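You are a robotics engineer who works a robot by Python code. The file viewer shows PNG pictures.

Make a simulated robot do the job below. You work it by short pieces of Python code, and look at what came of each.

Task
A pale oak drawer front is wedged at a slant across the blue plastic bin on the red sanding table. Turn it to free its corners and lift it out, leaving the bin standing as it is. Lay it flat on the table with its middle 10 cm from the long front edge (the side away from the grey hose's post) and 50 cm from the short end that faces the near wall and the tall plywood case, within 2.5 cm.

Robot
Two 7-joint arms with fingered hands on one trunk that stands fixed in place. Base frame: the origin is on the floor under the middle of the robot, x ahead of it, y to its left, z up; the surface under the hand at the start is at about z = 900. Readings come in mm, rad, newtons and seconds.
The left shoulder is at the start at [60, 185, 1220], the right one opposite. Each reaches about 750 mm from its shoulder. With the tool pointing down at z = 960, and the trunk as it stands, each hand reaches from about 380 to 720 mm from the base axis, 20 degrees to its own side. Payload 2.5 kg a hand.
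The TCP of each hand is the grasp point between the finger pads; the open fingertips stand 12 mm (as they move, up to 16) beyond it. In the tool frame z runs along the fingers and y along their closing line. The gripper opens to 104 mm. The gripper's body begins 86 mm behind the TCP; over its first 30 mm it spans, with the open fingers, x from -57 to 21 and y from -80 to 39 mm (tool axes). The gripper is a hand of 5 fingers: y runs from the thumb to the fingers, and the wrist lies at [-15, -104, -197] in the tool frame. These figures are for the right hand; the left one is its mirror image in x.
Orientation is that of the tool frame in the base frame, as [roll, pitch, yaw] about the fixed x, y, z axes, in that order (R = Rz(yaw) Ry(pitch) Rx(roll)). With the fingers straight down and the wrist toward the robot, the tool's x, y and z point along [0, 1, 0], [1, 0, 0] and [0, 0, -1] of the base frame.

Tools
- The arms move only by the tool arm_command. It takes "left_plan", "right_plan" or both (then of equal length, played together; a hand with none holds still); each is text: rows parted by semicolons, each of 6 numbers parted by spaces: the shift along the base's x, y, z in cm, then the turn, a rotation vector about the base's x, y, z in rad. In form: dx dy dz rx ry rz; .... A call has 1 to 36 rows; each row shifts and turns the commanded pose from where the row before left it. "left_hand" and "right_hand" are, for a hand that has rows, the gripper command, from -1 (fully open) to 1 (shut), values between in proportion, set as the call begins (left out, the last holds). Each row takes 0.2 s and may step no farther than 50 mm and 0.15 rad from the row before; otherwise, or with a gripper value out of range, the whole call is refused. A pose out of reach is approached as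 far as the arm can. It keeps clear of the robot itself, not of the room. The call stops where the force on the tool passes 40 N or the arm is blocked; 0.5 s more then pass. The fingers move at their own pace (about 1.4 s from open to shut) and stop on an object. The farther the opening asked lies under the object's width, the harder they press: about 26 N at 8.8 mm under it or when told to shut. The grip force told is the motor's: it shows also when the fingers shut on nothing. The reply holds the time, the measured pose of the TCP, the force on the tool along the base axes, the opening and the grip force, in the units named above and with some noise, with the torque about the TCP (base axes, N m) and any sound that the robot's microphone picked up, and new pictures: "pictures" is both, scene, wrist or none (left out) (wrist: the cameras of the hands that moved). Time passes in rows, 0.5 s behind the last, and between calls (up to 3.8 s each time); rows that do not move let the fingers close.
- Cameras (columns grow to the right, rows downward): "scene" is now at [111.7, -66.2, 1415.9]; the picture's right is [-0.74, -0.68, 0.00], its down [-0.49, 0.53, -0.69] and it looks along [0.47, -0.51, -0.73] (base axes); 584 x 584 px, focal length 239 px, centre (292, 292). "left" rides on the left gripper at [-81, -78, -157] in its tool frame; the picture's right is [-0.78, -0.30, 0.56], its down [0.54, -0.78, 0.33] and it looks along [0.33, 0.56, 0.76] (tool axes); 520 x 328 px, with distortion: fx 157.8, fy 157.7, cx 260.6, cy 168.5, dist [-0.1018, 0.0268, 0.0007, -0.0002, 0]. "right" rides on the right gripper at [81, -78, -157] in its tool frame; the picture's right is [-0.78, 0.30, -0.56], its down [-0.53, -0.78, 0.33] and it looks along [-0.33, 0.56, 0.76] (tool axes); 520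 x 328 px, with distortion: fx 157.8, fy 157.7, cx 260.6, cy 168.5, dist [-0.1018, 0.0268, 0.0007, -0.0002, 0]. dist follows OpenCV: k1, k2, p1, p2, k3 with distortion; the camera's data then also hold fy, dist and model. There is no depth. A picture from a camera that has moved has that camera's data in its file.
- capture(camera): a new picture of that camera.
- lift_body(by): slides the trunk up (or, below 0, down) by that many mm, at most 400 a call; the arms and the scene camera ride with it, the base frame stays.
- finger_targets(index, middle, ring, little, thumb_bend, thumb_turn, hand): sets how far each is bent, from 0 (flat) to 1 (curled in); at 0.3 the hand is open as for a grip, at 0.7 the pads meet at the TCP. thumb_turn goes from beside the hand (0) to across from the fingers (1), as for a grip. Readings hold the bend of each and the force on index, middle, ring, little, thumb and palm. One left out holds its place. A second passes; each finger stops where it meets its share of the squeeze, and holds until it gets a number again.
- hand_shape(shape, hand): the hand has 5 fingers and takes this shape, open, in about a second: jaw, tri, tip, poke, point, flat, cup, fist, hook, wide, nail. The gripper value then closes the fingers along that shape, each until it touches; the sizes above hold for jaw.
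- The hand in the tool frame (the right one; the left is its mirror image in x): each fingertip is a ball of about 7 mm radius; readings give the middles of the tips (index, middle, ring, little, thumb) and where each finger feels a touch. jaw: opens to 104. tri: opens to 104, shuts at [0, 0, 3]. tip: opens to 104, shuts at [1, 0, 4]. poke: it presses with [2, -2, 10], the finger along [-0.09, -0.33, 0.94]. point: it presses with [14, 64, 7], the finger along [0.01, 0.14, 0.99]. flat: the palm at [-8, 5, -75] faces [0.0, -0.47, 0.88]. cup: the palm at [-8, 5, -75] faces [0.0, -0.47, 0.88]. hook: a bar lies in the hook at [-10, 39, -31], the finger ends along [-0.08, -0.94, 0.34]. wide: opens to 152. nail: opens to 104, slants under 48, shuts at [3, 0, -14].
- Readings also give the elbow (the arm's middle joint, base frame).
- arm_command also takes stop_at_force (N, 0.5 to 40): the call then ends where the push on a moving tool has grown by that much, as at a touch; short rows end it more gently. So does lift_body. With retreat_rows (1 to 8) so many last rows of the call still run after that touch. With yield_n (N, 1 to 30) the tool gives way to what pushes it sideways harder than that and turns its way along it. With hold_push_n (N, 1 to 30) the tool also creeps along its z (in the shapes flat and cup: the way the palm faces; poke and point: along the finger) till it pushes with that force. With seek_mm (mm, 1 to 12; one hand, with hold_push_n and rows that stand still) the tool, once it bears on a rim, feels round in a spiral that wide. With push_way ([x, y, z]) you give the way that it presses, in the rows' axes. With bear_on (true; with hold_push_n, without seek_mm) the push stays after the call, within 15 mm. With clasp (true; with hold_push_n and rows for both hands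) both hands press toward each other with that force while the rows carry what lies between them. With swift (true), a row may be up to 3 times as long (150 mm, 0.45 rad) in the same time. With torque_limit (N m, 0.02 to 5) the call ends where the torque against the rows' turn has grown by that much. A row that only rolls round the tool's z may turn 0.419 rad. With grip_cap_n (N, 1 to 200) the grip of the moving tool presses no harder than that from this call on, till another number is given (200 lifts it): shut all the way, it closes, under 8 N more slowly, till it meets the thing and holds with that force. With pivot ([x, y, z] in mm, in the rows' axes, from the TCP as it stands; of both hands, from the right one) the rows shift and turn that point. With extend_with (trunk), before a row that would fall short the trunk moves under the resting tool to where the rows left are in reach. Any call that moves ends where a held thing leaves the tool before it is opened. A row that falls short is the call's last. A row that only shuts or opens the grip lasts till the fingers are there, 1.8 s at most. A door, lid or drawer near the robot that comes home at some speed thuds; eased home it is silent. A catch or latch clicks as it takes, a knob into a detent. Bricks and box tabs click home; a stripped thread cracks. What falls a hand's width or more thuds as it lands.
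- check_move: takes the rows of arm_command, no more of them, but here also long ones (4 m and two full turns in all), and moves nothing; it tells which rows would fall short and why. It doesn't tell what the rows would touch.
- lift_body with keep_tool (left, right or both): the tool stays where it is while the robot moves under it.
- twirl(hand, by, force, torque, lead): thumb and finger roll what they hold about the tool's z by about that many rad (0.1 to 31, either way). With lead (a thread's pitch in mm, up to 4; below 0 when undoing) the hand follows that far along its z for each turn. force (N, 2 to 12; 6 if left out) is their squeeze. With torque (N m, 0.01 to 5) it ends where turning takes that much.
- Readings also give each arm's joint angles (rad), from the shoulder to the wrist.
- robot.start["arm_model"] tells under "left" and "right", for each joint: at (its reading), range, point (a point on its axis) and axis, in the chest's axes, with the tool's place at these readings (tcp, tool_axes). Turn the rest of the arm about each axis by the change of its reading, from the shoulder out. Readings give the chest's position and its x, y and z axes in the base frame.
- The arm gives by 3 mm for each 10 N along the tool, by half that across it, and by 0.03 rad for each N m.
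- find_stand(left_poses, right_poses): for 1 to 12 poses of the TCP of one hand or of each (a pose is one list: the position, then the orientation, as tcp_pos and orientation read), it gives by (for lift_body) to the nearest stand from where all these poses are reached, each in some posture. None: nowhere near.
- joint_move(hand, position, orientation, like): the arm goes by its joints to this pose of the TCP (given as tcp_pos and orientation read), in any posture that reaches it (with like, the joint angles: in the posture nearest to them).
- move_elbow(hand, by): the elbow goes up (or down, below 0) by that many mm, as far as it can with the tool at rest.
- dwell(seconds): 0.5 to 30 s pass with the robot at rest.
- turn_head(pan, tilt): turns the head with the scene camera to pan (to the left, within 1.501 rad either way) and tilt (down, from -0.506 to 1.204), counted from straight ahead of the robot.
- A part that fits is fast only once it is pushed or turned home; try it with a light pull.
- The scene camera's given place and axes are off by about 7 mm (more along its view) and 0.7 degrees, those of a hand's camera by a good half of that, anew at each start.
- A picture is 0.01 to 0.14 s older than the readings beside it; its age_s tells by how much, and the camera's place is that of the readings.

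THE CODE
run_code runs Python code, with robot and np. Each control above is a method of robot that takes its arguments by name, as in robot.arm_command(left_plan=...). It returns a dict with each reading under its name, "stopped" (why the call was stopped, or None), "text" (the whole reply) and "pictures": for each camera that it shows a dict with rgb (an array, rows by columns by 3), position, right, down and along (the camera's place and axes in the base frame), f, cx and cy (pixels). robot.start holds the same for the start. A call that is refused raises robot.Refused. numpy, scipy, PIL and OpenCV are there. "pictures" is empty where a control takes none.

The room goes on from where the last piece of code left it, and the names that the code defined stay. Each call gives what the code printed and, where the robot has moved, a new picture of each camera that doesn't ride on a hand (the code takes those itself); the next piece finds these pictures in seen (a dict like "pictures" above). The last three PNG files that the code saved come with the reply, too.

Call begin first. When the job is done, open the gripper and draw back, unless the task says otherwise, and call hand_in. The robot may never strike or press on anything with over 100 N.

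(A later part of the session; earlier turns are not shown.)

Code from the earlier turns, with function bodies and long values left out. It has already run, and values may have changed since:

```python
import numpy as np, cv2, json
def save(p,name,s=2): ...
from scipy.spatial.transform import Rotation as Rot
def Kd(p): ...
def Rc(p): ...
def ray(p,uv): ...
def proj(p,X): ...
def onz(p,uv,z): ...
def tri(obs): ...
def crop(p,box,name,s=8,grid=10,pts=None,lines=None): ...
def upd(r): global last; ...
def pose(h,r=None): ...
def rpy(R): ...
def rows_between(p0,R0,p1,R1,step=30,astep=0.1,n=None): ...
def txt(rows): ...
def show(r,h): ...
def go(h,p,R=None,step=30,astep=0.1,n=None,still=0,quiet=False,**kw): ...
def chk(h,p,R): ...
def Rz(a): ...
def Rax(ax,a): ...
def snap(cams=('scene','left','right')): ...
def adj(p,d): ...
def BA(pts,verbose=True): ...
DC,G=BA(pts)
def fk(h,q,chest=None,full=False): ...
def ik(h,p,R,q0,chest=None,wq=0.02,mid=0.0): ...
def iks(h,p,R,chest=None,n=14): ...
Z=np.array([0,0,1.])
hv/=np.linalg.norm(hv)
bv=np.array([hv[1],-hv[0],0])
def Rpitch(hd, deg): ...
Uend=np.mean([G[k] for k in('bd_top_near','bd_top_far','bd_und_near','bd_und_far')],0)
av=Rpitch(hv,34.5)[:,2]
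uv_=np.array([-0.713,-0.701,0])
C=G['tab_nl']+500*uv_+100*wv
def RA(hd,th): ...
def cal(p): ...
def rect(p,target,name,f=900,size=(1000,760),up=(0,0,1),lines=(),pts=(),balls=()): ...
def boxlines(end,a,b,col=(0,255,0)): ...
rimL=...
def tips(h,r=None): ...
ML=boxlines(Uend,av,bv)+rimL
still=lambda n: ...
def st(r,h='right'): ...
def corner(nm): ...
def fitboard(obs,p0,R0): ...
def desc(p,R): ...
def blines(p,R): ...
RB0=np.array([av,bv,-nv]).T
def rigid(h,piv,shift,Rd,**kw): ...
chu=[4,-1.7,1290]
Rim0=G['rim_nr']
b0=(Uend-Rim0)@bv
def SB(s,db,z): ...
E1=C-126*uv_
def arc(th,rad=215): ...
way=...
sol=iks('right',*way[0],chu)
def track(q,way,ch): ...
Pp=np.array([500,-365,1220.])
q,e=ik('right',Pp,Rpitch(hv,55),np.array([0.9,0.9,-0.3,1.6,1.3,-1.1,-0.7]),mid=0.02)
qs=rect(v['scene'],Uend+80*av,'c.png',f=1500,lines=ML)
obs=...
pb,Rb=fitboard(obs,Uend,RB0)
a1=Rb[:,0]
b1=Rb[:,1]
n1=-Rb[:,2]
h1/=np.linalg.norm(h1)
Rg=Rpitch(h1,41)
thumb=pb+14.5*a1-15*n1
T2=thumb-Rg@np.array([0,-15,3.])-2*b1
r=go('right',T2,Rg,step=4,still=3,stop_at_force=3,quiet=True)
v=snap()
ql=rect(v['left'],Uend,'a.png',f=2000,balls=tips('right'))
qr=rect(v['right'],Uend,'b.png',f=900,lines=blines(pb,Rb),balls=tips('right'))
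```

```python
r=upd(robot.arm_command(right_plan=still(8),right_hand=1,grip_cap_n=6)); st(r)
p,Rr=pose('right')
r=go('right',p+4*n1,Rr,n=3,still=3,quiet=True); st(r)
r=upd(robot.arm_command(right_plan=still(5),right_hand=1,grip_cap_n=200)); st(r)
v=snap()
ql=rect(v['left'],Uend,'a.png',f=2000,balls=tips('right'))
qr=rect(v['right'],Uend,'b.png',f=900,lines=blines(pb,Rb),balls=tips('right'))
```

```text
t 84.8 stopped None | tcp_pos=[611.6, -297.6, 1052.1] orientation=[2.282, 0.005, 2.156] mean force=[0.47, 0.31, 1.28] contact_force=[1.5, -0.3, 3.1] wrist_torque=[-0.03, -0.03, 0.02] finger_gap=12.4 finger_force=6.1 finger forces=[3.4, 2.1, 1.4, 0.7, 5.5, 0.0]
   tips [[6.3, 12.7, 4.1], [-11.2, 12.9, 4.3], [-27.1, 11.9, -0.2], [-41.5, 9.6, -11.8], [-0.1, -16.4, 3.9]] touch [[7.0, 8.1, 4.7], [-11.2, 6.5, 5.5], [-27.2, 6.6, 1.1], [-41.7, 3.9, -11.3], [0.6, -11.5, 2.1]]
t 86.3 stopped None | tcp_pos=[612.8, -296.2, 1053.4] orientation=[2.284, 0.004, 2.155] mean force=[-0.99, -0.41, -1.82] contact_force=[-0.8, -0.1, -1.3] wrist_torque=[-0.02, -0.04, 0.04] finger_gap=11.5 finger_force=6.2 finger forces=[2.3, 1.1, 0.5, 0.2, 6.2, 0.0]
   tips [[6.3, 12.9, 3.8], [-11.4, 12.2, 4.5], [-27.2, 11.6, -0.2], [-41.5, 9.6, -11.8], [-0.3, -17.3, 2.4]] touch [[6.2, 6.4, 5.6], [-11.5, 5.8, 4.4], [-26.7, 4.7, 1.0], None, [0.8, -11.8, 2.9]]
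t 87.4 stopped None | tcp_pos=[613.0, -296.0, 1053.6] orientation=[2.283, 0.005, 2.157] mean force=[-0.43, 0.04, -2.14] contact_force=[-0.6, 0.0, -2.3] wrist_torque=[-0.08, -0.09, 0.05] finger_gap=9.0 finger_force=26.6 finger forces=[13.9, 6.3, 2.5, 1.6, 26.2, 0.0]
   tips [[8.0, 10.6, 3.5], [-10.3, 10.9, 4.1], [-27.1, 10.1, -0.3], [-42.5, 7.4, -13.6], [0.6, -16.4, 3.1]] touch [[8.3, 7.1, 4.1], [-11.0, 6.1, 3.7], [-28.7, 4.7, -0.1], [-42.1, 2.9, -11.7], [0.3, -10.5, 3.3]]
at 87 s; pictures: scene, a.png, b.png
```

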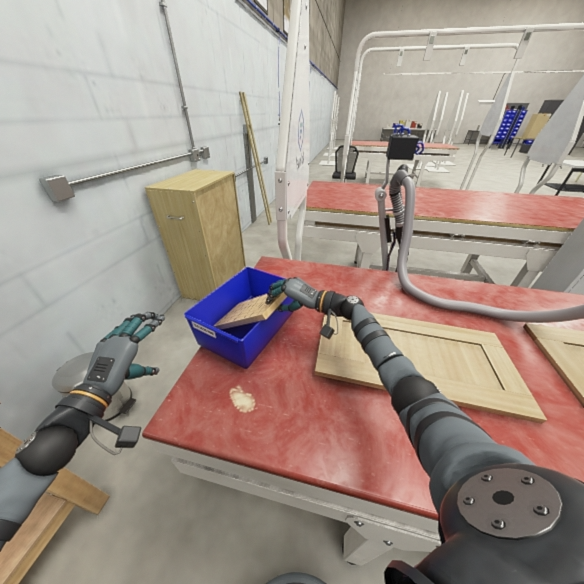

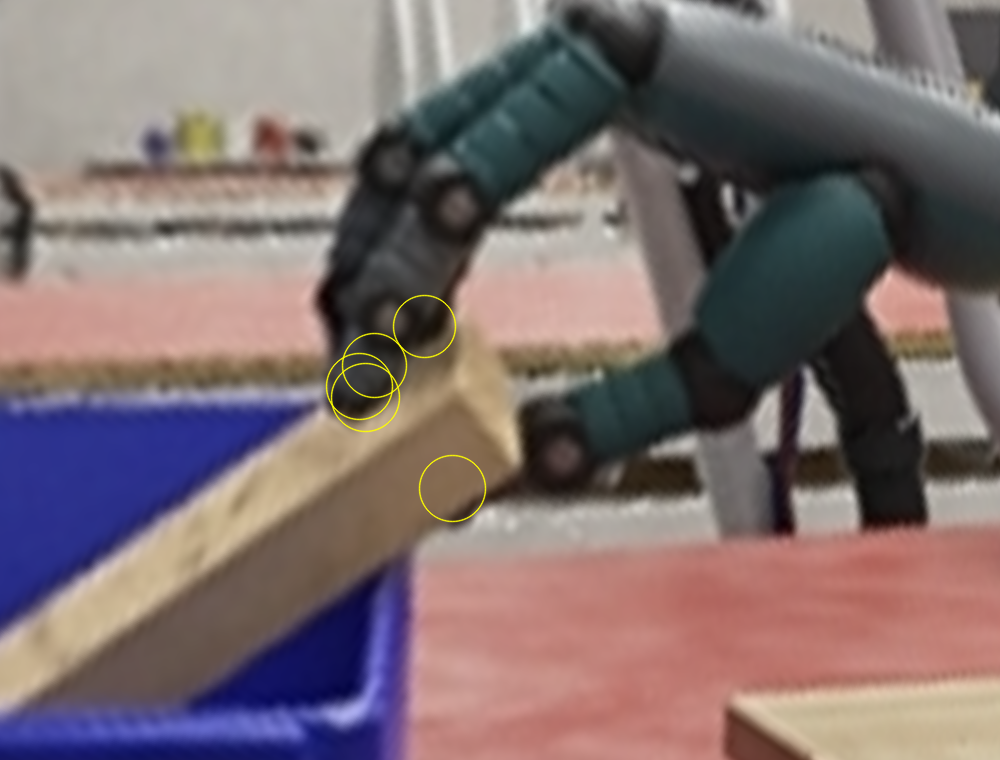

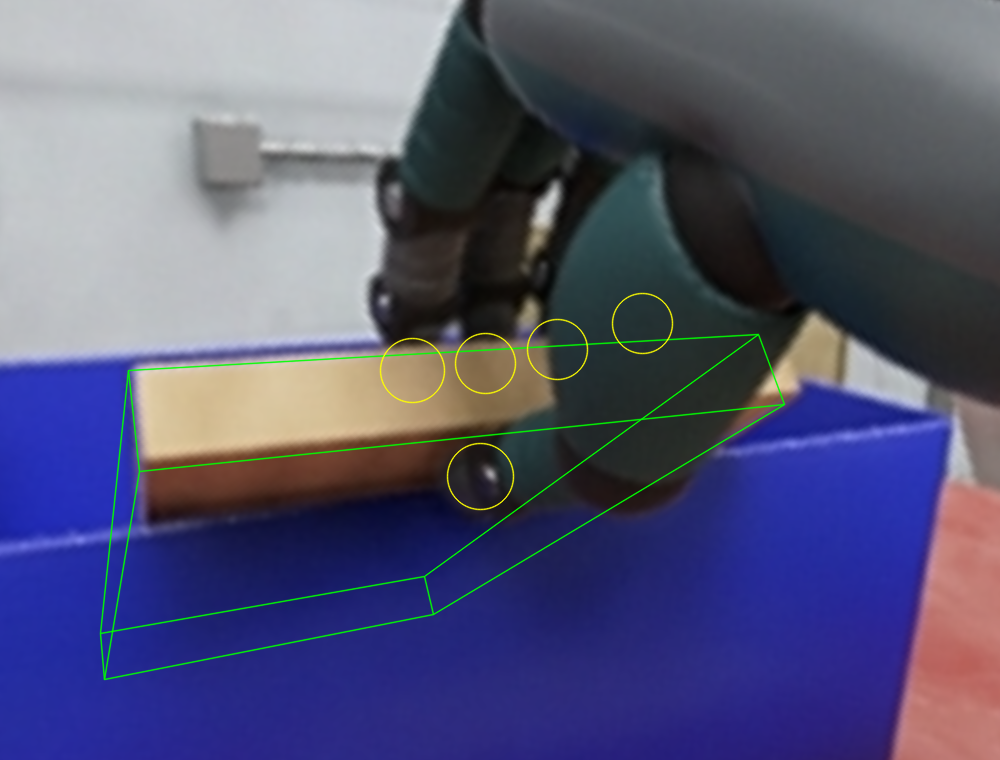

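```python
def tcp_for(th,sf,db,lift=0):
    t=np.radians(th); a=np.cos(t)*h1-np.sin(t)*Z; n=np.sin(t)*h1+np.cos(t)*Z
    return SB(sf,db,908+lift)-238.5*a+9*n
p,Rr=pose('right'); off=p-tcp_for(35.3,186,0); print(off)
def path(h,way,step=8,astep=0.03,still=3,**kw):
    p0,R0=pose(h); rows=[]
    for p1,R1 in way:
        rows+=rows_between(p0,R0,p1,R1,step,astep); p0,R0=np.array(p1,float),R1
    rows+=[np.zeros(6)]*still
    assert len(rows)<=36,len(rows)
    return upd(robot.arm_command(**{h+'_plan':txt(rows)},**kw))
way=[(tcp_for(th,sf,db)+off,Rpitch(h1,tp)) for th,sf,db,tp in [(40,176,0,44),(46,162,-3,48),(52,147,-6,53),(58,131,-10,58)]]
r=path('right',way,step=5,astep=0.02); st(r); print(r['right_joint angles'])
v=snap()
ql=rect(v['left'],Uend+40*hv,'a.png',f=1000,lines=rimL)
qr=rect(v['right'],Uend+80*av,'b.png',f=500,lines=rimL)
qs=rect(v['scene'],Uend+80*av,'c.png',f=1300,lines=rimL)
```

```text
[-2.753  8.753  0.436]
t 92.1 stopped None | tcp_pos=[619.4, -278.1, 1116.8] orientation=[2.581, -0.002, 2.154] mean force=[0.25, 0.06, -2.84] contact_force=[0.2, 0.4, -2.0] wrist_torque=[0.06, 0.04, -0.03] finger_gap=8.7 finger_force=26.4 finger forces=[16.2, 6.1, 2.6, 0.3, 26.5, 0.1]
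   tips [[7.1, 12.3, 3.7], [-10.3, 10.9, 4.1], [-27.1, 10.1, -0.3], [-42.4, 8.4, -12.8], [0.7, -14.7, 3.3]] touch [[8.2, 8.2, 4.1], [-10.4, 7.7, 5.1], [-26.9, 5.2, -0.8], [-41.8, 4.0, -12.8], [1.9, -10.9, 3.1]]
[0.829, 0.829, -0.44, 1.196, 1.676, -0.846, -0.798]
at 92 s; pictures: scene, a.png, b.png, c.png
```

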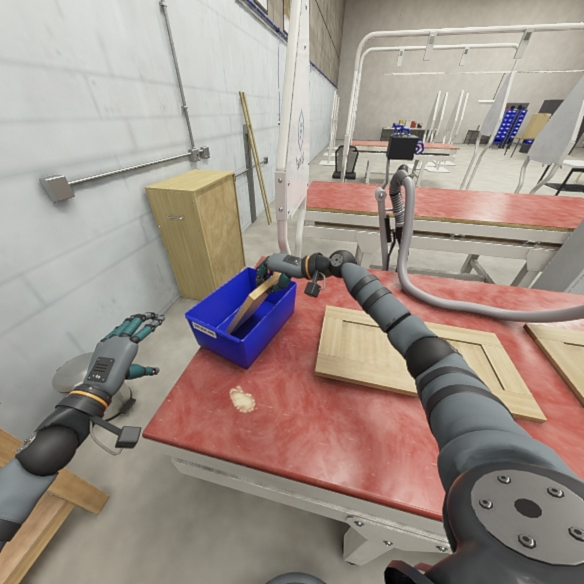

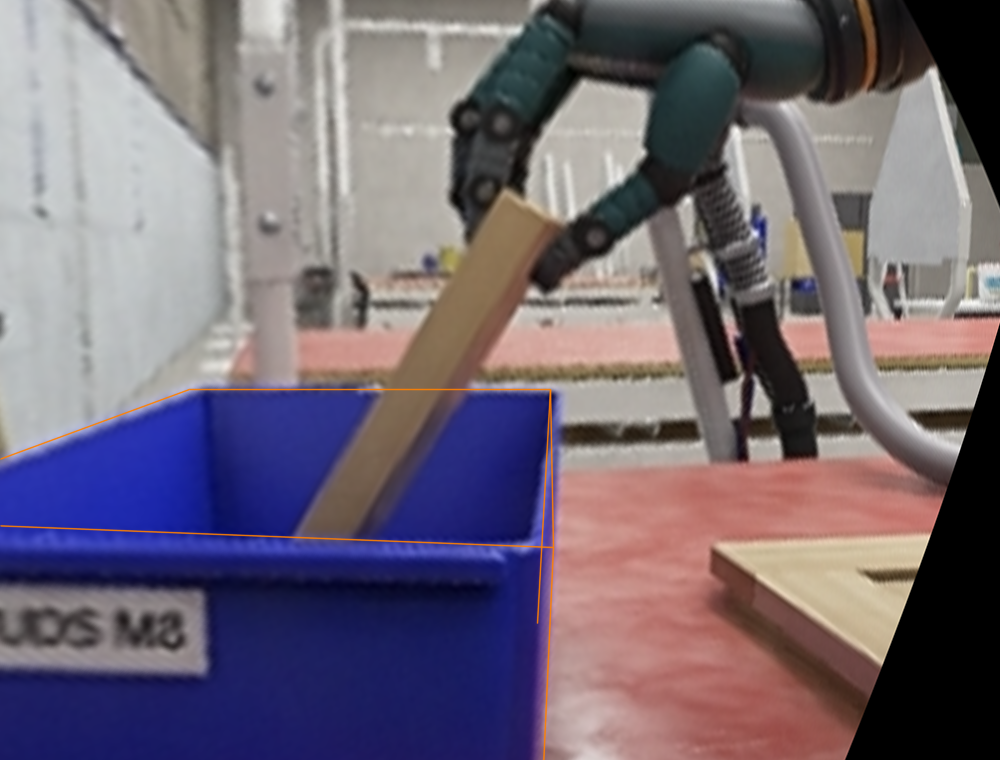

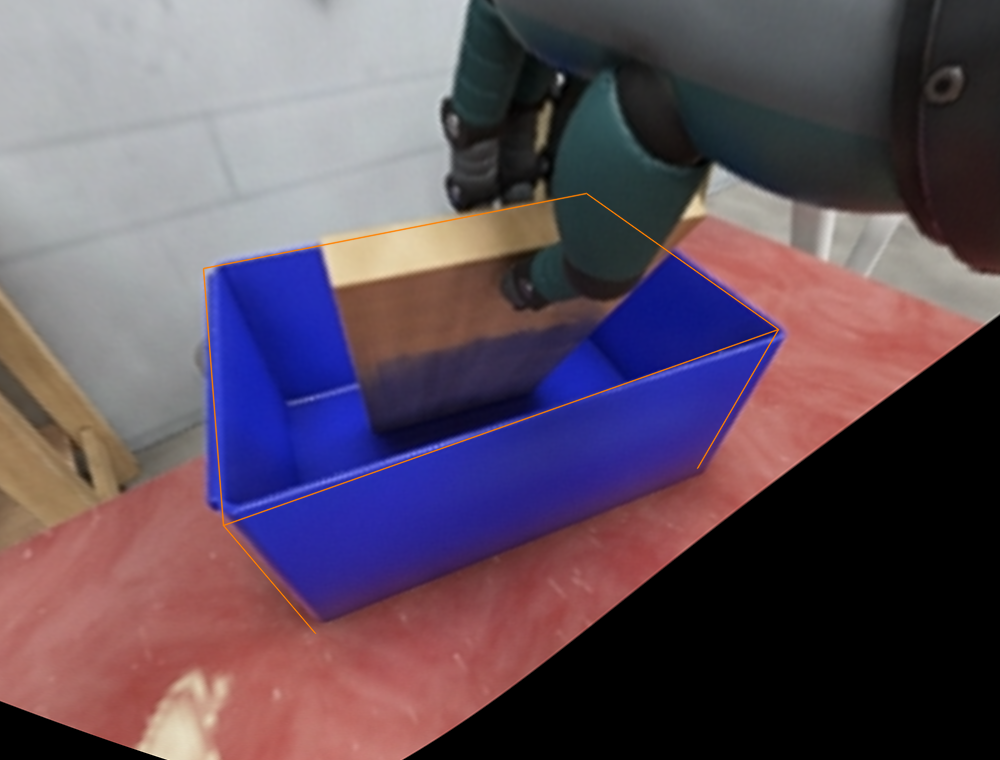

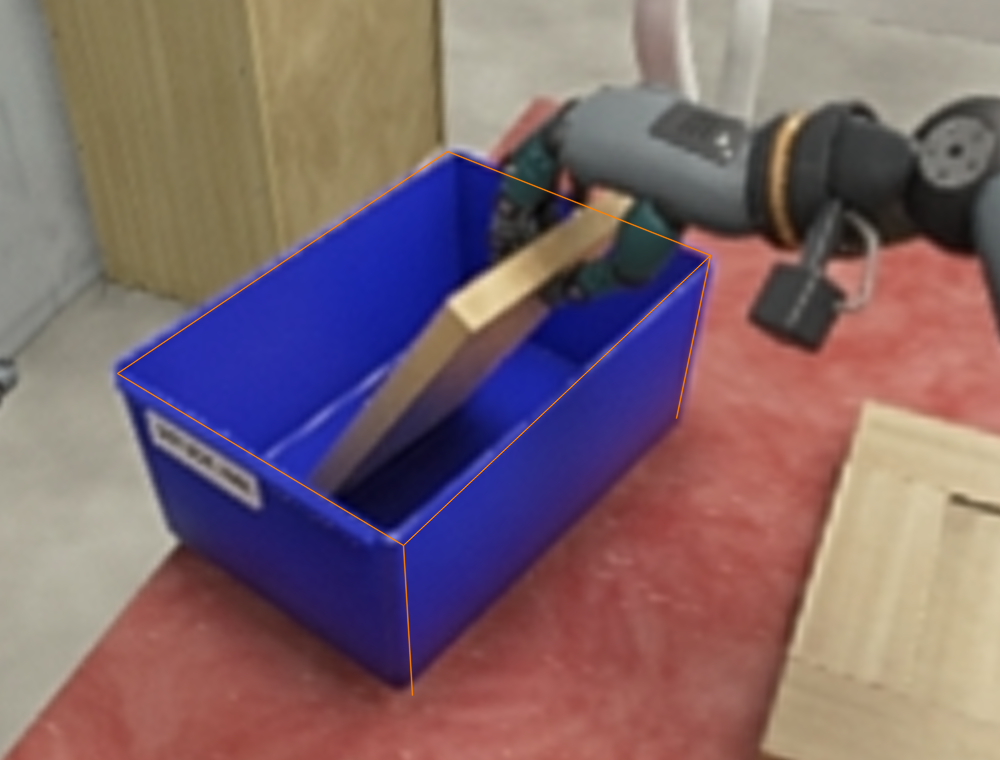

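```python
way=[(tcp_for(th,sf,db)+off,Rpitch(h1,tp)) for th,sf,db,tp in [(65,112,-12,65),(72,92,-14,72),(79,71,-15,79),(85,53,-15,85)]]
r=path('right',way,step=5,astep=0.02); st(r); print(r['right_joint angles'])
v=snap()
ql=rect(v['left'],Uend+40*hv+[0,0,40],'a.png',f=1000,lines=rimL)
qr=rect(v['right'],SB(50,-20,1050),'b.png',f=450,lines=rimL)
qs=rect(v['scene'],Uend+80*av+[0,0,50],'c.png',f=1300,lines=rimL)
```

```text
t 98.6 stopped None | tcp_pos=[640.5, -250.5, 1148.9] orientation=[3.062, -0.001, 2.164] mean force=[0.27, 0.27, -3.43] contact_force=[0.3, -0.5, -2.6] wrist_torque=[0.1, 0.0, 0.02] finger_gap=8.7 finger_force=25.8 finger forces=[16.3, 5.8, 4.1, 0.0, 26.4, 0.0]
   tips [[6.5, 12.1, 3.9], [-10.3, 10.9, 4.1], [-27.0, 10.7, 0.0], [-42.4, 8.4, -12.8], [0.7, -14.7, 3.3]] touch [[6.3, 8.3, 3.8], [-11.5, 5.7, 4.4], [-26.7, 4.9, 0.5], None, [-0.2, -10.9, 2.9]]
[1.412, 0.55, -0.78, 0.719, 1.316, -1.283, -0.583]
at 99 s; pictures: scene, a.png, b.png, c.png
```

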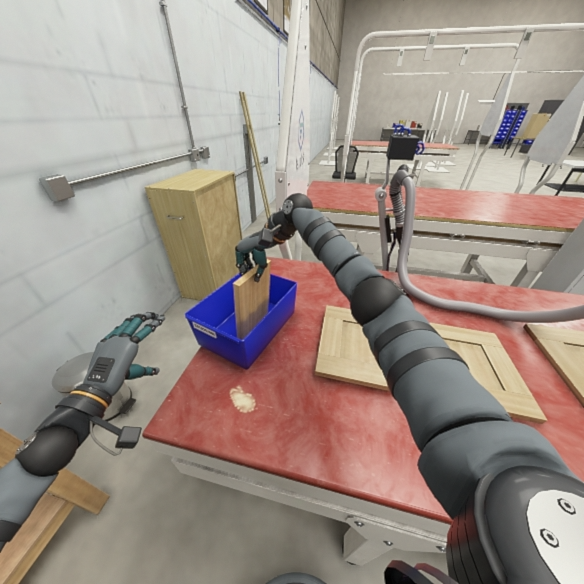

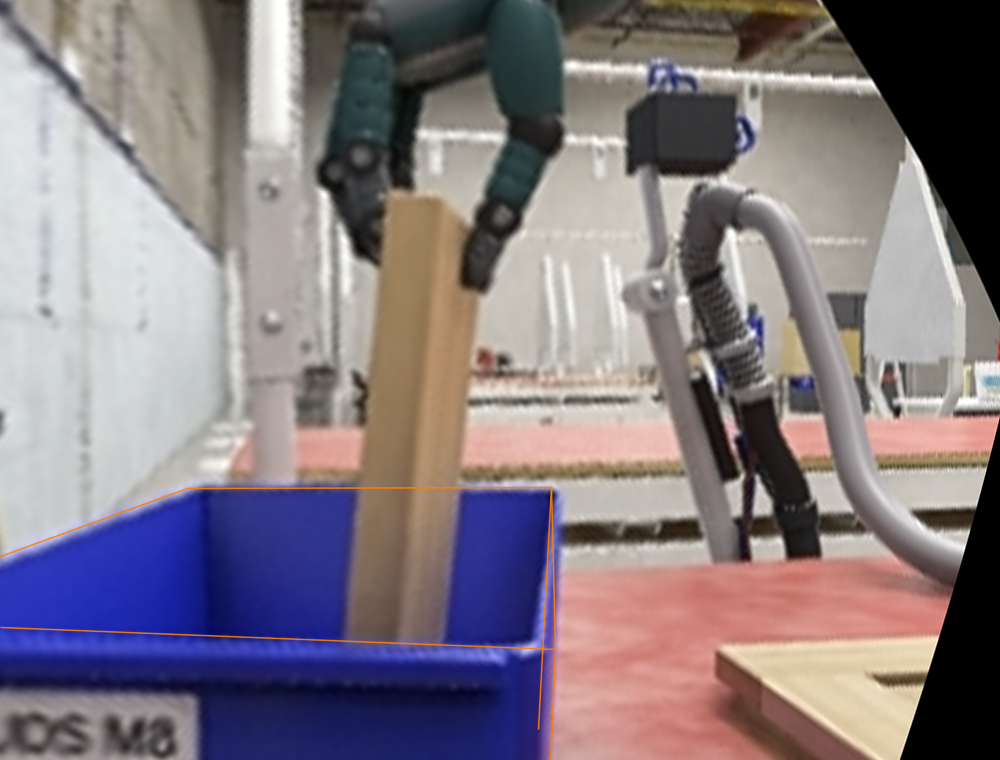

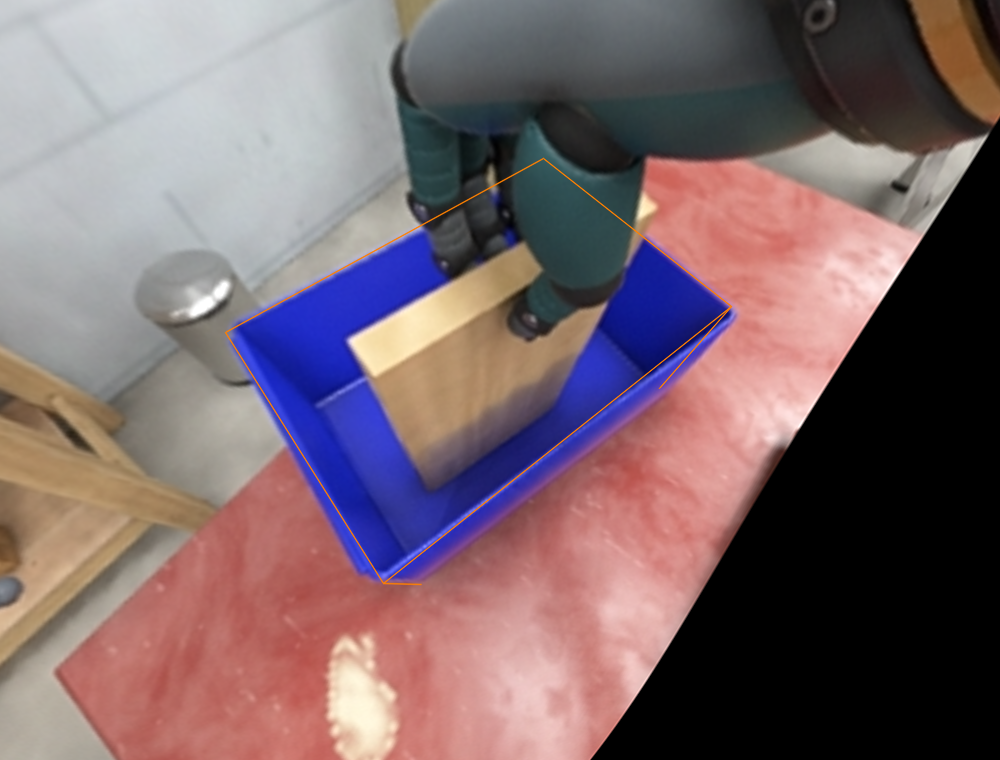

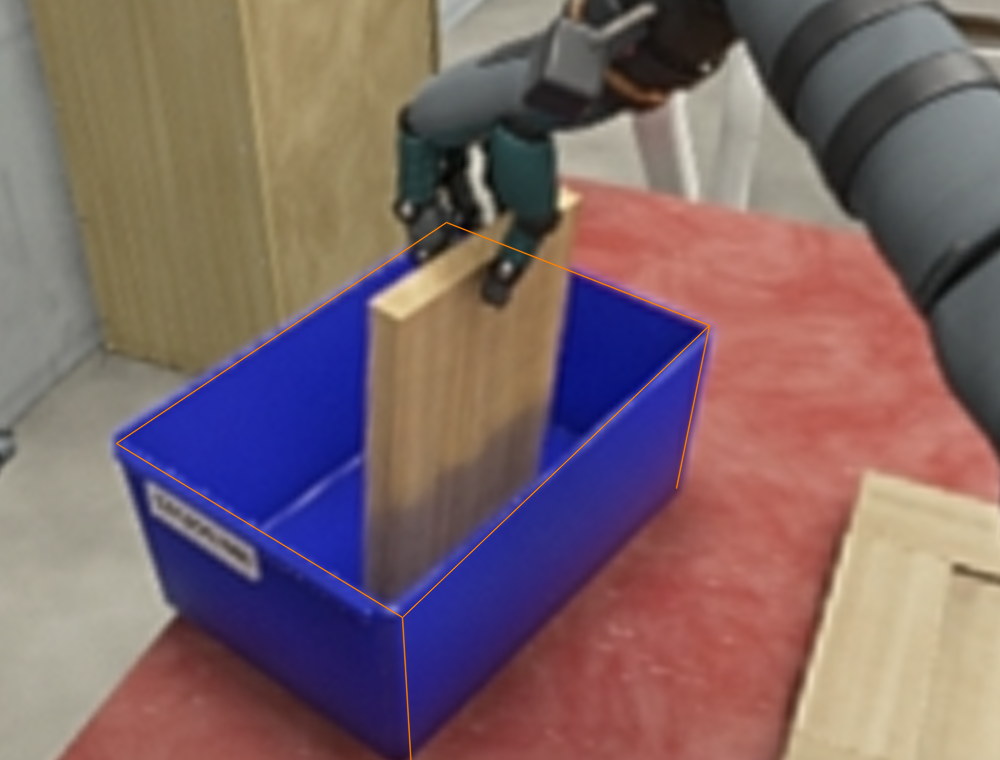

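```python
p,Rr=pose('right')
r=upd(robot.arm_command(right_plan=still(4),right_hand=1,grip_cap_n=9)); st(r)
r=upd(robot.arm_command(right_plan=txt([np.r_[0,0,-0.05,0,0,0]]*4+[np.zeros(6)]*3))); st(r)
```

```text
t 99.9 stopped None | tcp_pos=[640.1, -250.7, 1149.3] orientation=[3.063, 0.0, 2.164] mean force=[-0.38, 0.59, -1.45] contact_force=[-0.5, 0.8, -0.2] wrist_torque=[0.02, 0.02, 0.0] finger_gap=10.3 finger_force=8.8 finger forces=[5.2, 2.2, 1.8, 0.1, 9.4, 0.0]
   tips [[4.7, 12.8, 3.6], [-9.8, 12.1, 3.8], [-27.5, 9.3, 0.3], [-42.1, 11.4, -13.0], [-1.1, -17.4, 2.9]] touch [[5.6, 7.1, 4.5], [-10.3, 5.6, 4.6], [-27.9, 5.0, 0.0], None, [-1.6, -10.2, 2.2]]
t 101.4 stopped None | tcp_pos=[640.1, -250.8, 1149.0] orientation=[3.062, 0.001, 2.163] mean force=[0.05, -0.13, 2.52] contact_force=[-0.5, -1.4, 2.3] wrist_torque=[0.0, -0.03, 0.02] finger_gap=10.3 finger_force=8.4 finger forces=[5.9, 2.5, 1.1, 0.0, 9.2, 0.0]
   tips [[4.7, 12.8, 3.6], [-9.8, 12.1, 3.8], [-27.2, 10.5, 0.1], [-42.4, 12.6, -13.3], [-1.1, -17.4, 2.9]] touch [[4.7, 7.1, 4.5], [-10.8, 5.3, 4.6], [-27.1, 5.4, 0.5], None, [-0.8, -10.7, 3.5]]
at 101 s; pictures: scene
```

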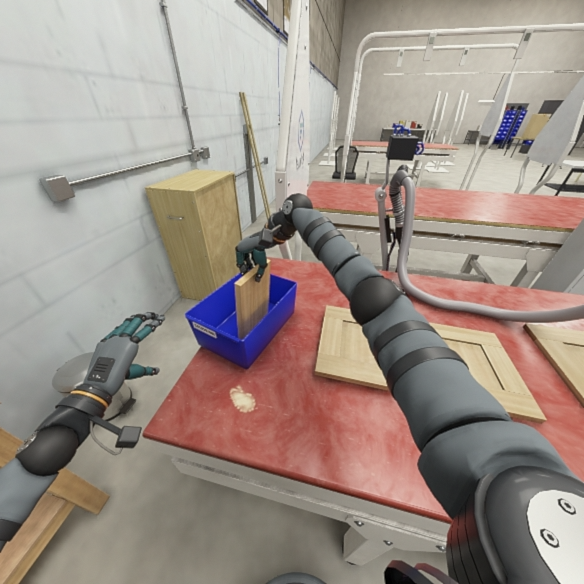

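```python
r=upd(robot.arm_command(right_plan=still(4),right_hand=1-19/52)); st(r)
r=upd(robot.arm_command(right_plan=still(3),right_hand=1-26/52)); st(r)
p,Rr=pose('right')
r=go('right',p+18*Rr[:,2]+2*bv,Rr,n=8,still=3,quiet=True,stop_at_force=4); st(r)
r=upd(robot.arm_command(right_plan=still(7),right_hand=1,grip_cap_n=7)); st(r)
r=upd(robot.arm_command(right_plan=still(4),right_hand=1,grip_cap_n=200)); st(r)
v=snap()
ql=rect(v['left'],Uend+40*hv+[0,0,40],'a.png',f=1000,lines=rimL)
qr=rect(v['right'],SB(50,-20,1050),'b.png',f=450,lines=rimL)
qs=rect(v['scene'],Uend+80*av+[0,0,50],'c.png',f=1300,lines=rimL)
```

```text
t 104.8 stopped None | tcp_pos=[636.7, -251.1, 1149.1] orientation=[3.056, -0.003, 2.165] mean force=[0.09, 0.04, 0.03] contact_force=[0.3, -1.3, -0.2] wrist_torque=[0.0, -0.01, 0.0] finger_gap=17.5 finger_force=0.1 finger forces=[0.0, 0.0, 0.0, 0.0, 0.1, 0.0]
   tips [[4.7, 16.7, 5.6], [-10.7, 17.2, 3.2], [-27.4, 17.0, -0.2], [-42.0, 18.0, -13.3], [-1.3, -21.0, 4.5]] touch None
t 106.0 stopped None | tcp_pos=[636.9, -250.6, 1149.2] orientation=[3.056, -0.003, 2.165] mean force=[-0.11, -0.08, -0.01] contact_force=[-0.5, -0.4, 0.2] wrist_torque=[0.0, 0.0, 0.0] finger_gap=28.4 finger_force=0.0 finger forces=[0.0, 0.0, 0.0, 0.1, 0.1, 0.0]
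   tips [[5.5, 20.0, 3.9], [-11.3, 22.1, 4.1], [-27.1, 20.7, -0.4], [-43.9, 22.1, -13.4], [0.5, -21.1, 3.1]] touch None
t 108.3 stopped None | tcp_pos=[640.7, -251.6, 1127.8] orientation=[3.056, -0.003, 2.165] mean force=[0.14, -0.02, -0.06] contact_force=[0.5, -0.2, 0.2] wrist_torque=[0.05, -0.03, 0.02] finger_gap=28.4 finger_force=0.0 finger forces=[0.0, 0.0, 0.0, 0.0, 0.1, 0.1]
   tips [[5.5, 20.0, 3.9], [-11.3, 22.1, 4.1], [-27.1, 20.7, -0.4], [-43.9, 22.1, -13.4], [0.5, -21.1, 3.1]] touch None
t 110.3 stopped None | tcp_pos=[640.6, -251.4, 1127.6] orientation=[3.056, -0.003, 2.166] mean force=[-0.14, 0.1, 0.0] contact_force=[0.4, 0.1, 0.3] wrist_torque=[0.01, -0.01, 0.02] finger_gap=15.4 finger_force=7.3 finger forces=[2.6, 2.0, 1.4, 0.0, 6.0, 0.0]
   tips [[5.6, 14.1, 4.1], [-10.6, 13.3, 4.5], [-28.3, 10.6, -0.3], [-43.1, 9.8, -12.4], [-0.2, -16.4, 3.4]] touch [[6.9, 8.2, 4.2], [-11.5, 6.5, 3.9], [-28.2, 5.8, 0.7], None, [-0.5, -10.1, 1.7]]
t 111.3 stopped None | tcp_pos=[640.8, -251.1, 1127.4] orientation=[3.054, -0.003, 2.166] mean force=[-0.23, 0.54, -0.22] contact_force=[-0.5, 0.4, -0.4] wrist_torque=[0.03, -0.06, 0.03] finger_gap=12.2 finger_force=26.5 finger forces=[12.2, 7.4, 3.0, 0.0, 22.8, 0.0]
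   tips [[4.0, 13.3, 4.3], [-11.3, 12.0, 3.5], [-26.9, 10.7, -0.3], [-43.1, 9.8, -12.4], [0.9, -13.8, 1.7]] touch [[4.8, 9.1, 3.6], [-10.4, 7.0, 4.3], [-25.5, 5.1, -0.6], None, [0.6, -8.8, 1.9]]
at 111 s; pictures: scene, a.png, b.png, c.png
```

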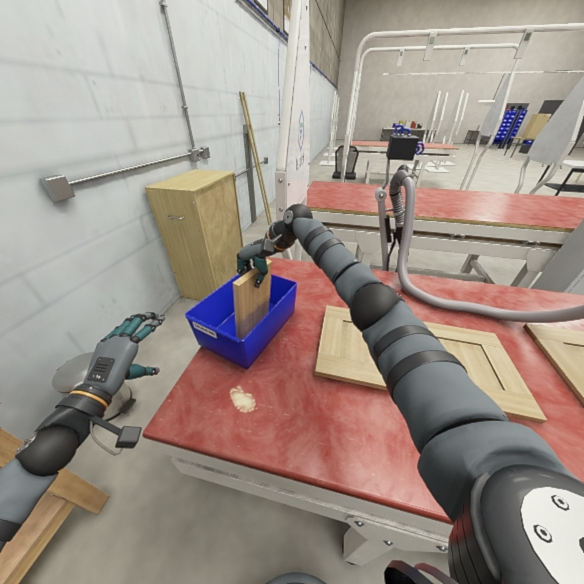

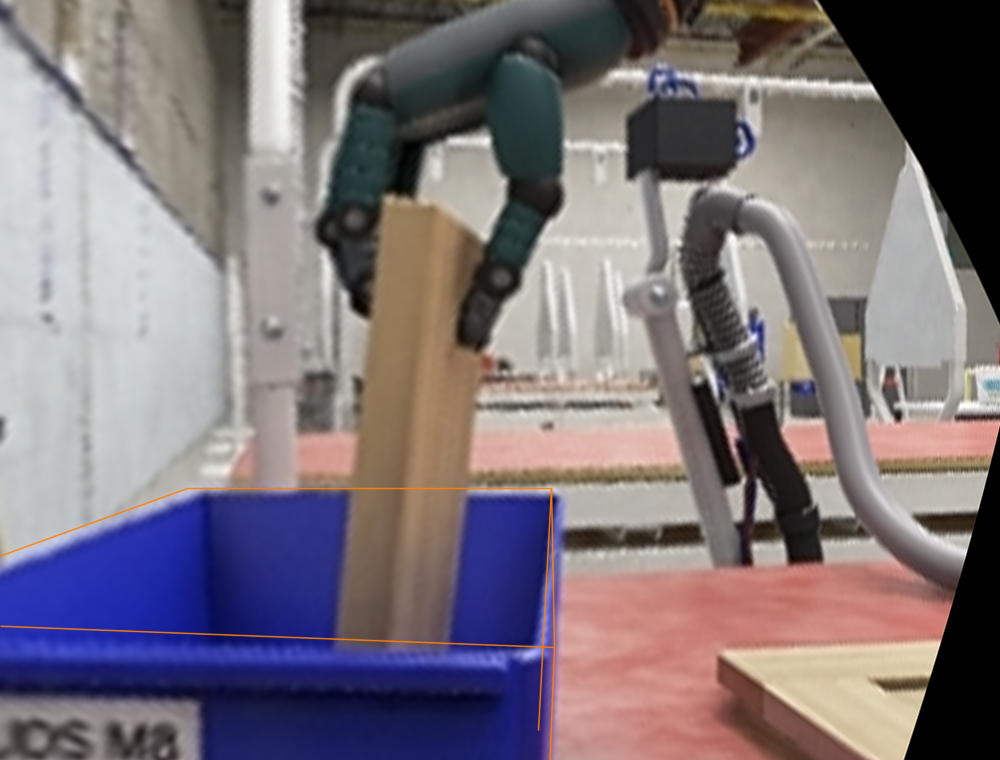

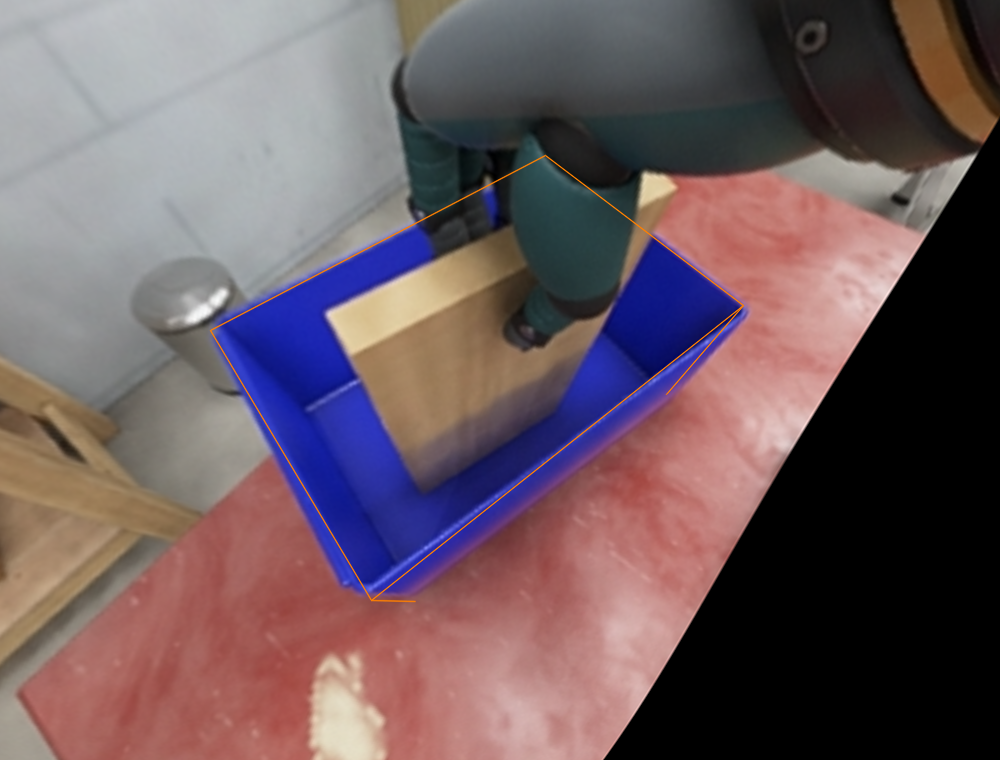

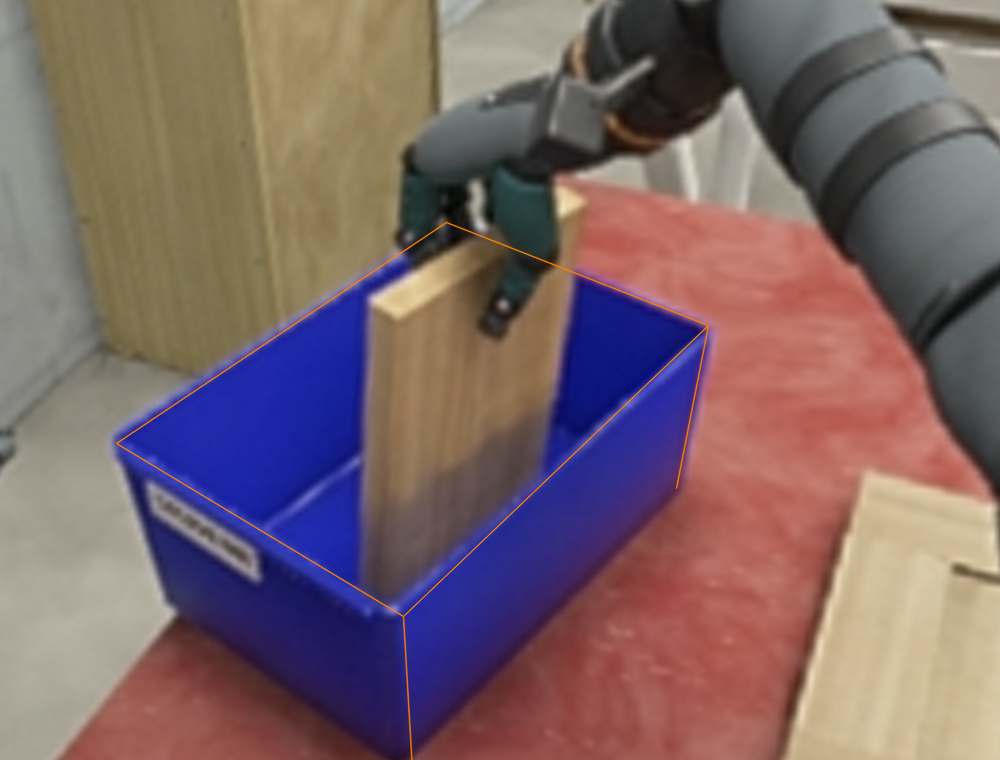

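```python
p,Rr=pose('right')
r=go('right',p+[0,0,12],Rr,n=5,still=4,quiet=True); st(r)
p,Rr=pose('right')
tgt=p+[0,0,160]-14*hv
print(chk('right',tgt,Rr))
```

```text
t 113.2 stopped None | tcp_pos=[643.0, -253.1, 1140.6] orientation=[3.056, -0.004, 2.164] mean force=[0.12, -0.18, -5.07] contact_force=[0.2, -0.8, -4.7] wrist_torque=[0.02, 0.02, -0.01] finger_gap=11.5 finger_force=26.1 finger forces=[13.8, 6.6, 3.7, 0.1, 24.3, 0.0]
   tips [[6.0, 14.7, 3.6], [-10.7, 11.9, 4.0], [-26.8, 10.6, 1.5], [-43.1, 9.8, -12.4], [0.9, -13.8, 1.7]] touch [[7.3, 9.8, 3.8], [-10.1, 6.9, 4.1], [-27.1, 4.9, 0.9], None, [0.8, -9.3, 1.8]]
right hand would fall short: row 5, 6 (row 5: the arm is stretched; short by 5.0 mm and 0.0 rad; no clear posture reaches the last pose from here; it does with the tool turned by [-0.052, -0.262, -0.017] rad about the base axes; with extend_with the robot looks for a place from which the rows are in reach)
right fingertips at the last pose, as now bent (base frame): [[638.0, -247.0, 1297.0], [646.0, -262.0, 1297.0], [653.0, -276.0, 1300.0], [661.0, -290.0, 1313.0], [617.0, -266.0, 1297.0]]
at 113 s; pictures: scene
```

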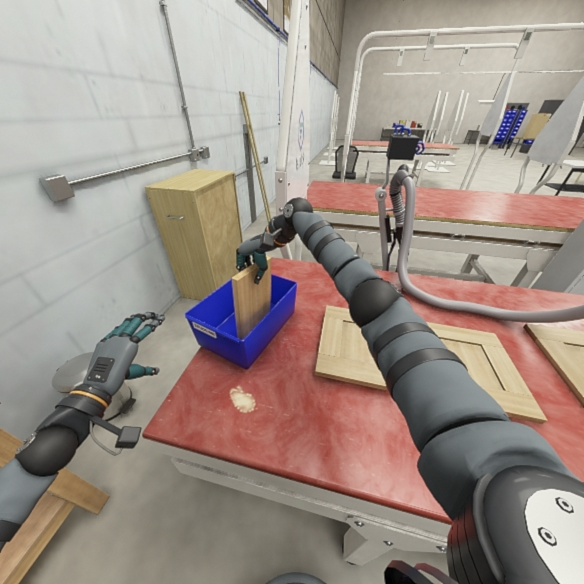

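```python
tgt=p+[0,0,150]-38*hv; Rt=Rpitch(h1,78)
c=chk('right',tgt,Rt); print(c)
if c.startswith('every'):
    r=go('right',tgt,Rt,step=6,still=3,quiet=True,stop_at_force=4); st(r); print(r['right_joint angles'])
    v=snap()
    ql=rect(v['left'],Uend+40*hv+[0,0,60],'a.png',f=800,lines=rimL)
    qr=rect(v['right'],SB(50,-20,1150),'b.png',f=450,lines=rimL)
    qs=rect(v['scene'],Uend+80*av+[0,0,100],'c.png',f=1100,lines=rimL)
```

```text
every row is in reach
right fingertips at the last pose, as now bent (base frame): [[618.0, -259.0, 1289.0], [625.0, -274.0, 1288.0], [632.0, -289.0, 1291.0], [639.0, -304.0, 1304.0], [597.0, -279.0, 1285.0]]
t 120.5 stopped None | tcp_pos=[605.6, -273.3, 1290.2] orientation=[2.935, 0.003, 2.166] mean force=[0.35, -0.13, -4.81] contact_force=[-0.1, 1.5, -5.6] wrist_torque=[-0.03, 0.08, -0.01] finger_gap=11.4 finger_force=26.2 finger forces=[11.9, 7.9, 4.1, 0.0, 24.9, 0.1]
   tips [[6.2, 13.0, 4.1], [-10.3, 12.3, 3.4], [-27.1, 9.4, 0.3], [-43.1, 9.8, -12.4], [-0.1, -13.9, 3.2]] touch [[7.2, 9.0, 4.4], [-10.3, 7.0, 3.5], [-26.1, 5.6, 0.5], None, [0.3, -9.6, 3.1]]
[1.62, 0.648, -0.672, 0.829, 1.333, -1.499, -0.501]
at 120 s; pictures: scene, a.png, b.png, c.png
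```

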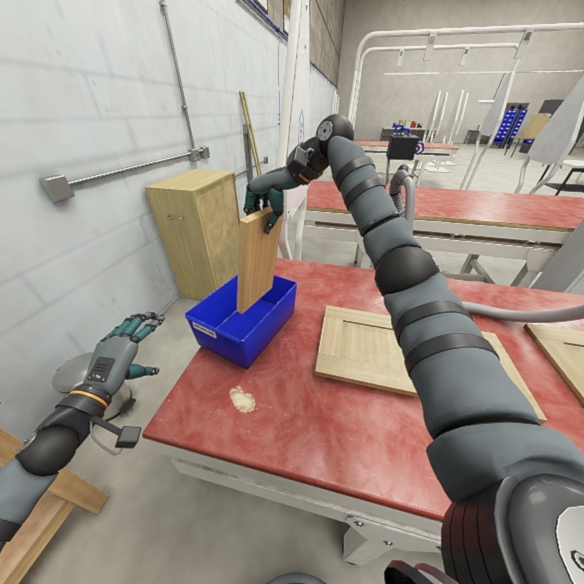

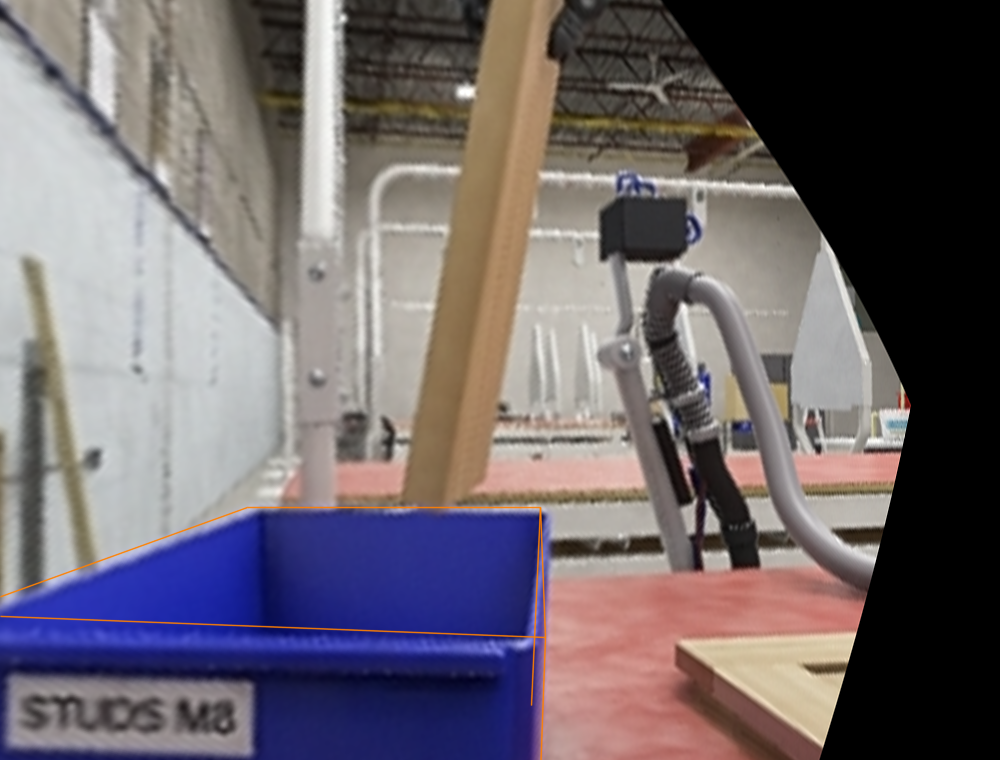

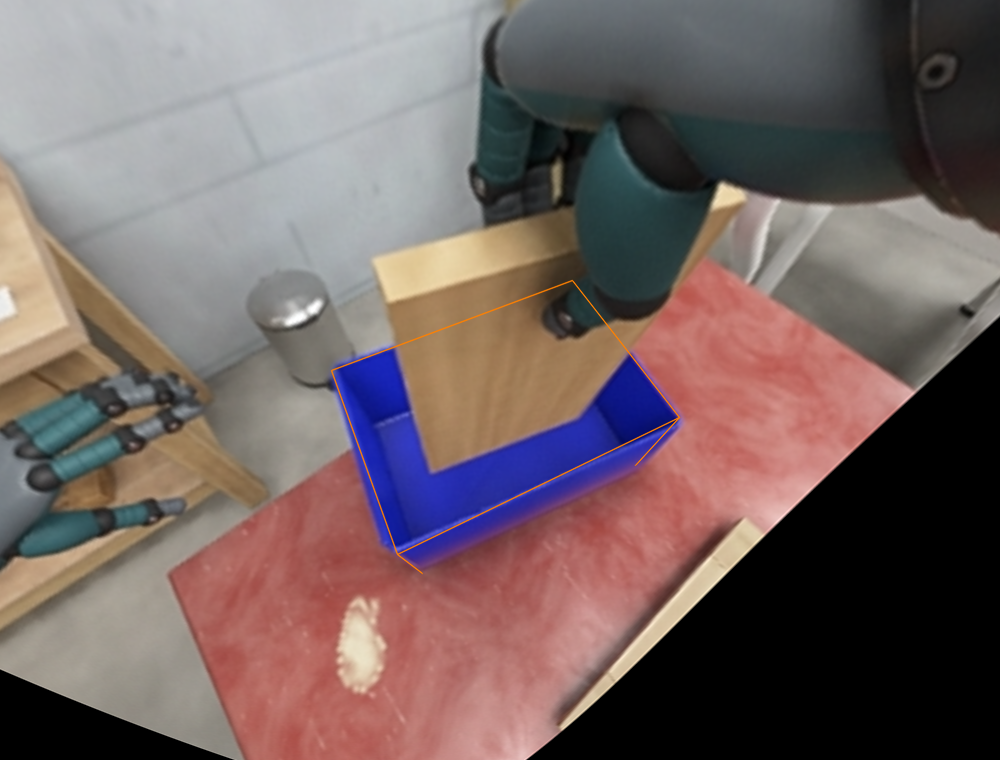

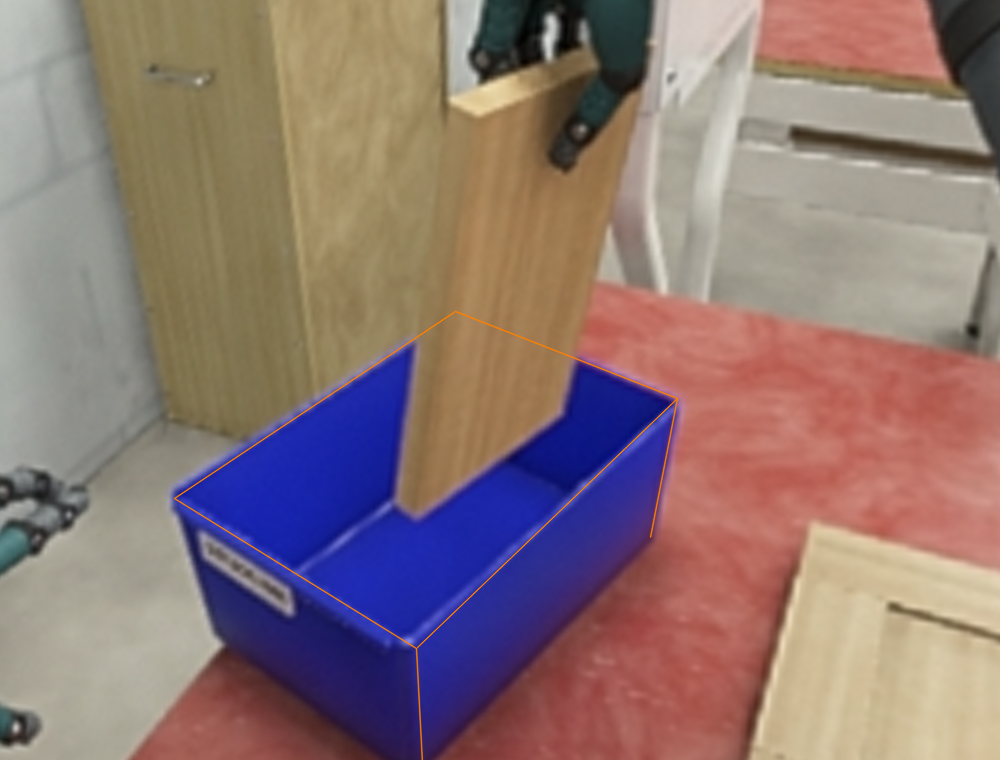

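```python
p,Rr=pose('right')
obs=[(qr,'Unt',(373,259)),(qr,'Unu',(386,302)),(qr,'Lnu',(433,472)),(qr,'Lfu',(581,415)),(qr,'Ufu',(746,196)),(qs,'Unt',(449,98)),(qs,'Unu',(474,118)),(qs,'Lnu',(417,519)),(qs,'Lnt',(396,500)),(qs,'Lfu',(564,412)),(ql,'Lnu',(446,507)),(ql,'Lnt',(402,500)),(ql,'Lfu',(485,481))]
Rb0=Rr@np.array([[0,0,1],[-1,0,0],[0,-1,0.]]).T
pb,Rb=fitboard(obs,p-35*Rr[:,2],Rb0)
Hp,HR=Rr.T@(pb-p),Rr.T@Rb; print(Hp,HR)
way=[(p+[0,0,8]-90*hv,Rpitch(h1,82)),(np.array([420,-270,1280.]),Rpitch(h1,88))]
r=path('right',way,step=10,astep=0.03); st(r); print(r['right_joint angles'])
r=upd(robot.turn_head(pan=-0.75,tilt=0.95))
v=snap(); save(v['scene'],'a.png'); save(v['right'],'b.png')
```

```text
res [-0.2 -0.4  1.2 -0.3 -0.  -0.1  0.3 -0.1 -2.1  1.5 -0.6  1.5  0.4  0.8  0.8 -0.3  0.6  0.   0.5 -0.2  0.1 -1.5  0.1 -1.8  0.4 -2. ]
end [ 606.  -281.6 1320.3] slope 80.2 head 32.9 roll(far side down +) 0.9
   Unu [ 565.6 -223.8 1319.9] s -4.6
   Ufu [ 630.8 -347.6 1317.7] s -12.4
   Lnu [ 601.6 -200.5 1071.5] s 38.3
   Lfu [ 666.8 -324.3 1069.4] s 30.4
[ -7.197   1.982 -30.332] [[-0.001 -0.994  0.112]
 [-0.036 -0.111 -0.993]
 [ 0.999 -0.005 -0.035]]
t 126.3 stopped None | tcp_pos=[422.1, -269.0, 1280.7] orientation=[3.105, 0.004, 2.157] mean force=[-0.02, 0.08, -4.67] contact_force=[-0.1, -0.5, -5.2] wrist_torque=[0.04, 0.0, -0.01] finger_gap=11.0 finger_force=26.1 finger forces=[12.4, 7.2, 4.3, 0.1, 23.8, 0.0]
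   tips [[6.7, 13.3, 4.0], [-10.3, 12.3, 3.4], [-27.1, 9.4, 0.3], [-43.1, 9.8, -12.4], [-0.1, -15.1, 2.7]] touch [[8.4, 8.8, 4.5], [-10.2, 6.4, 3.4], [-26.4, 5.1, 0.0], None, [-0.1, -10.0, 3.7]]
[1.323, 1.129, -0.503, 1.787, 1.618, -1.731, 0.03]
at 128 s; pictures: scene, a.png, b.png
```

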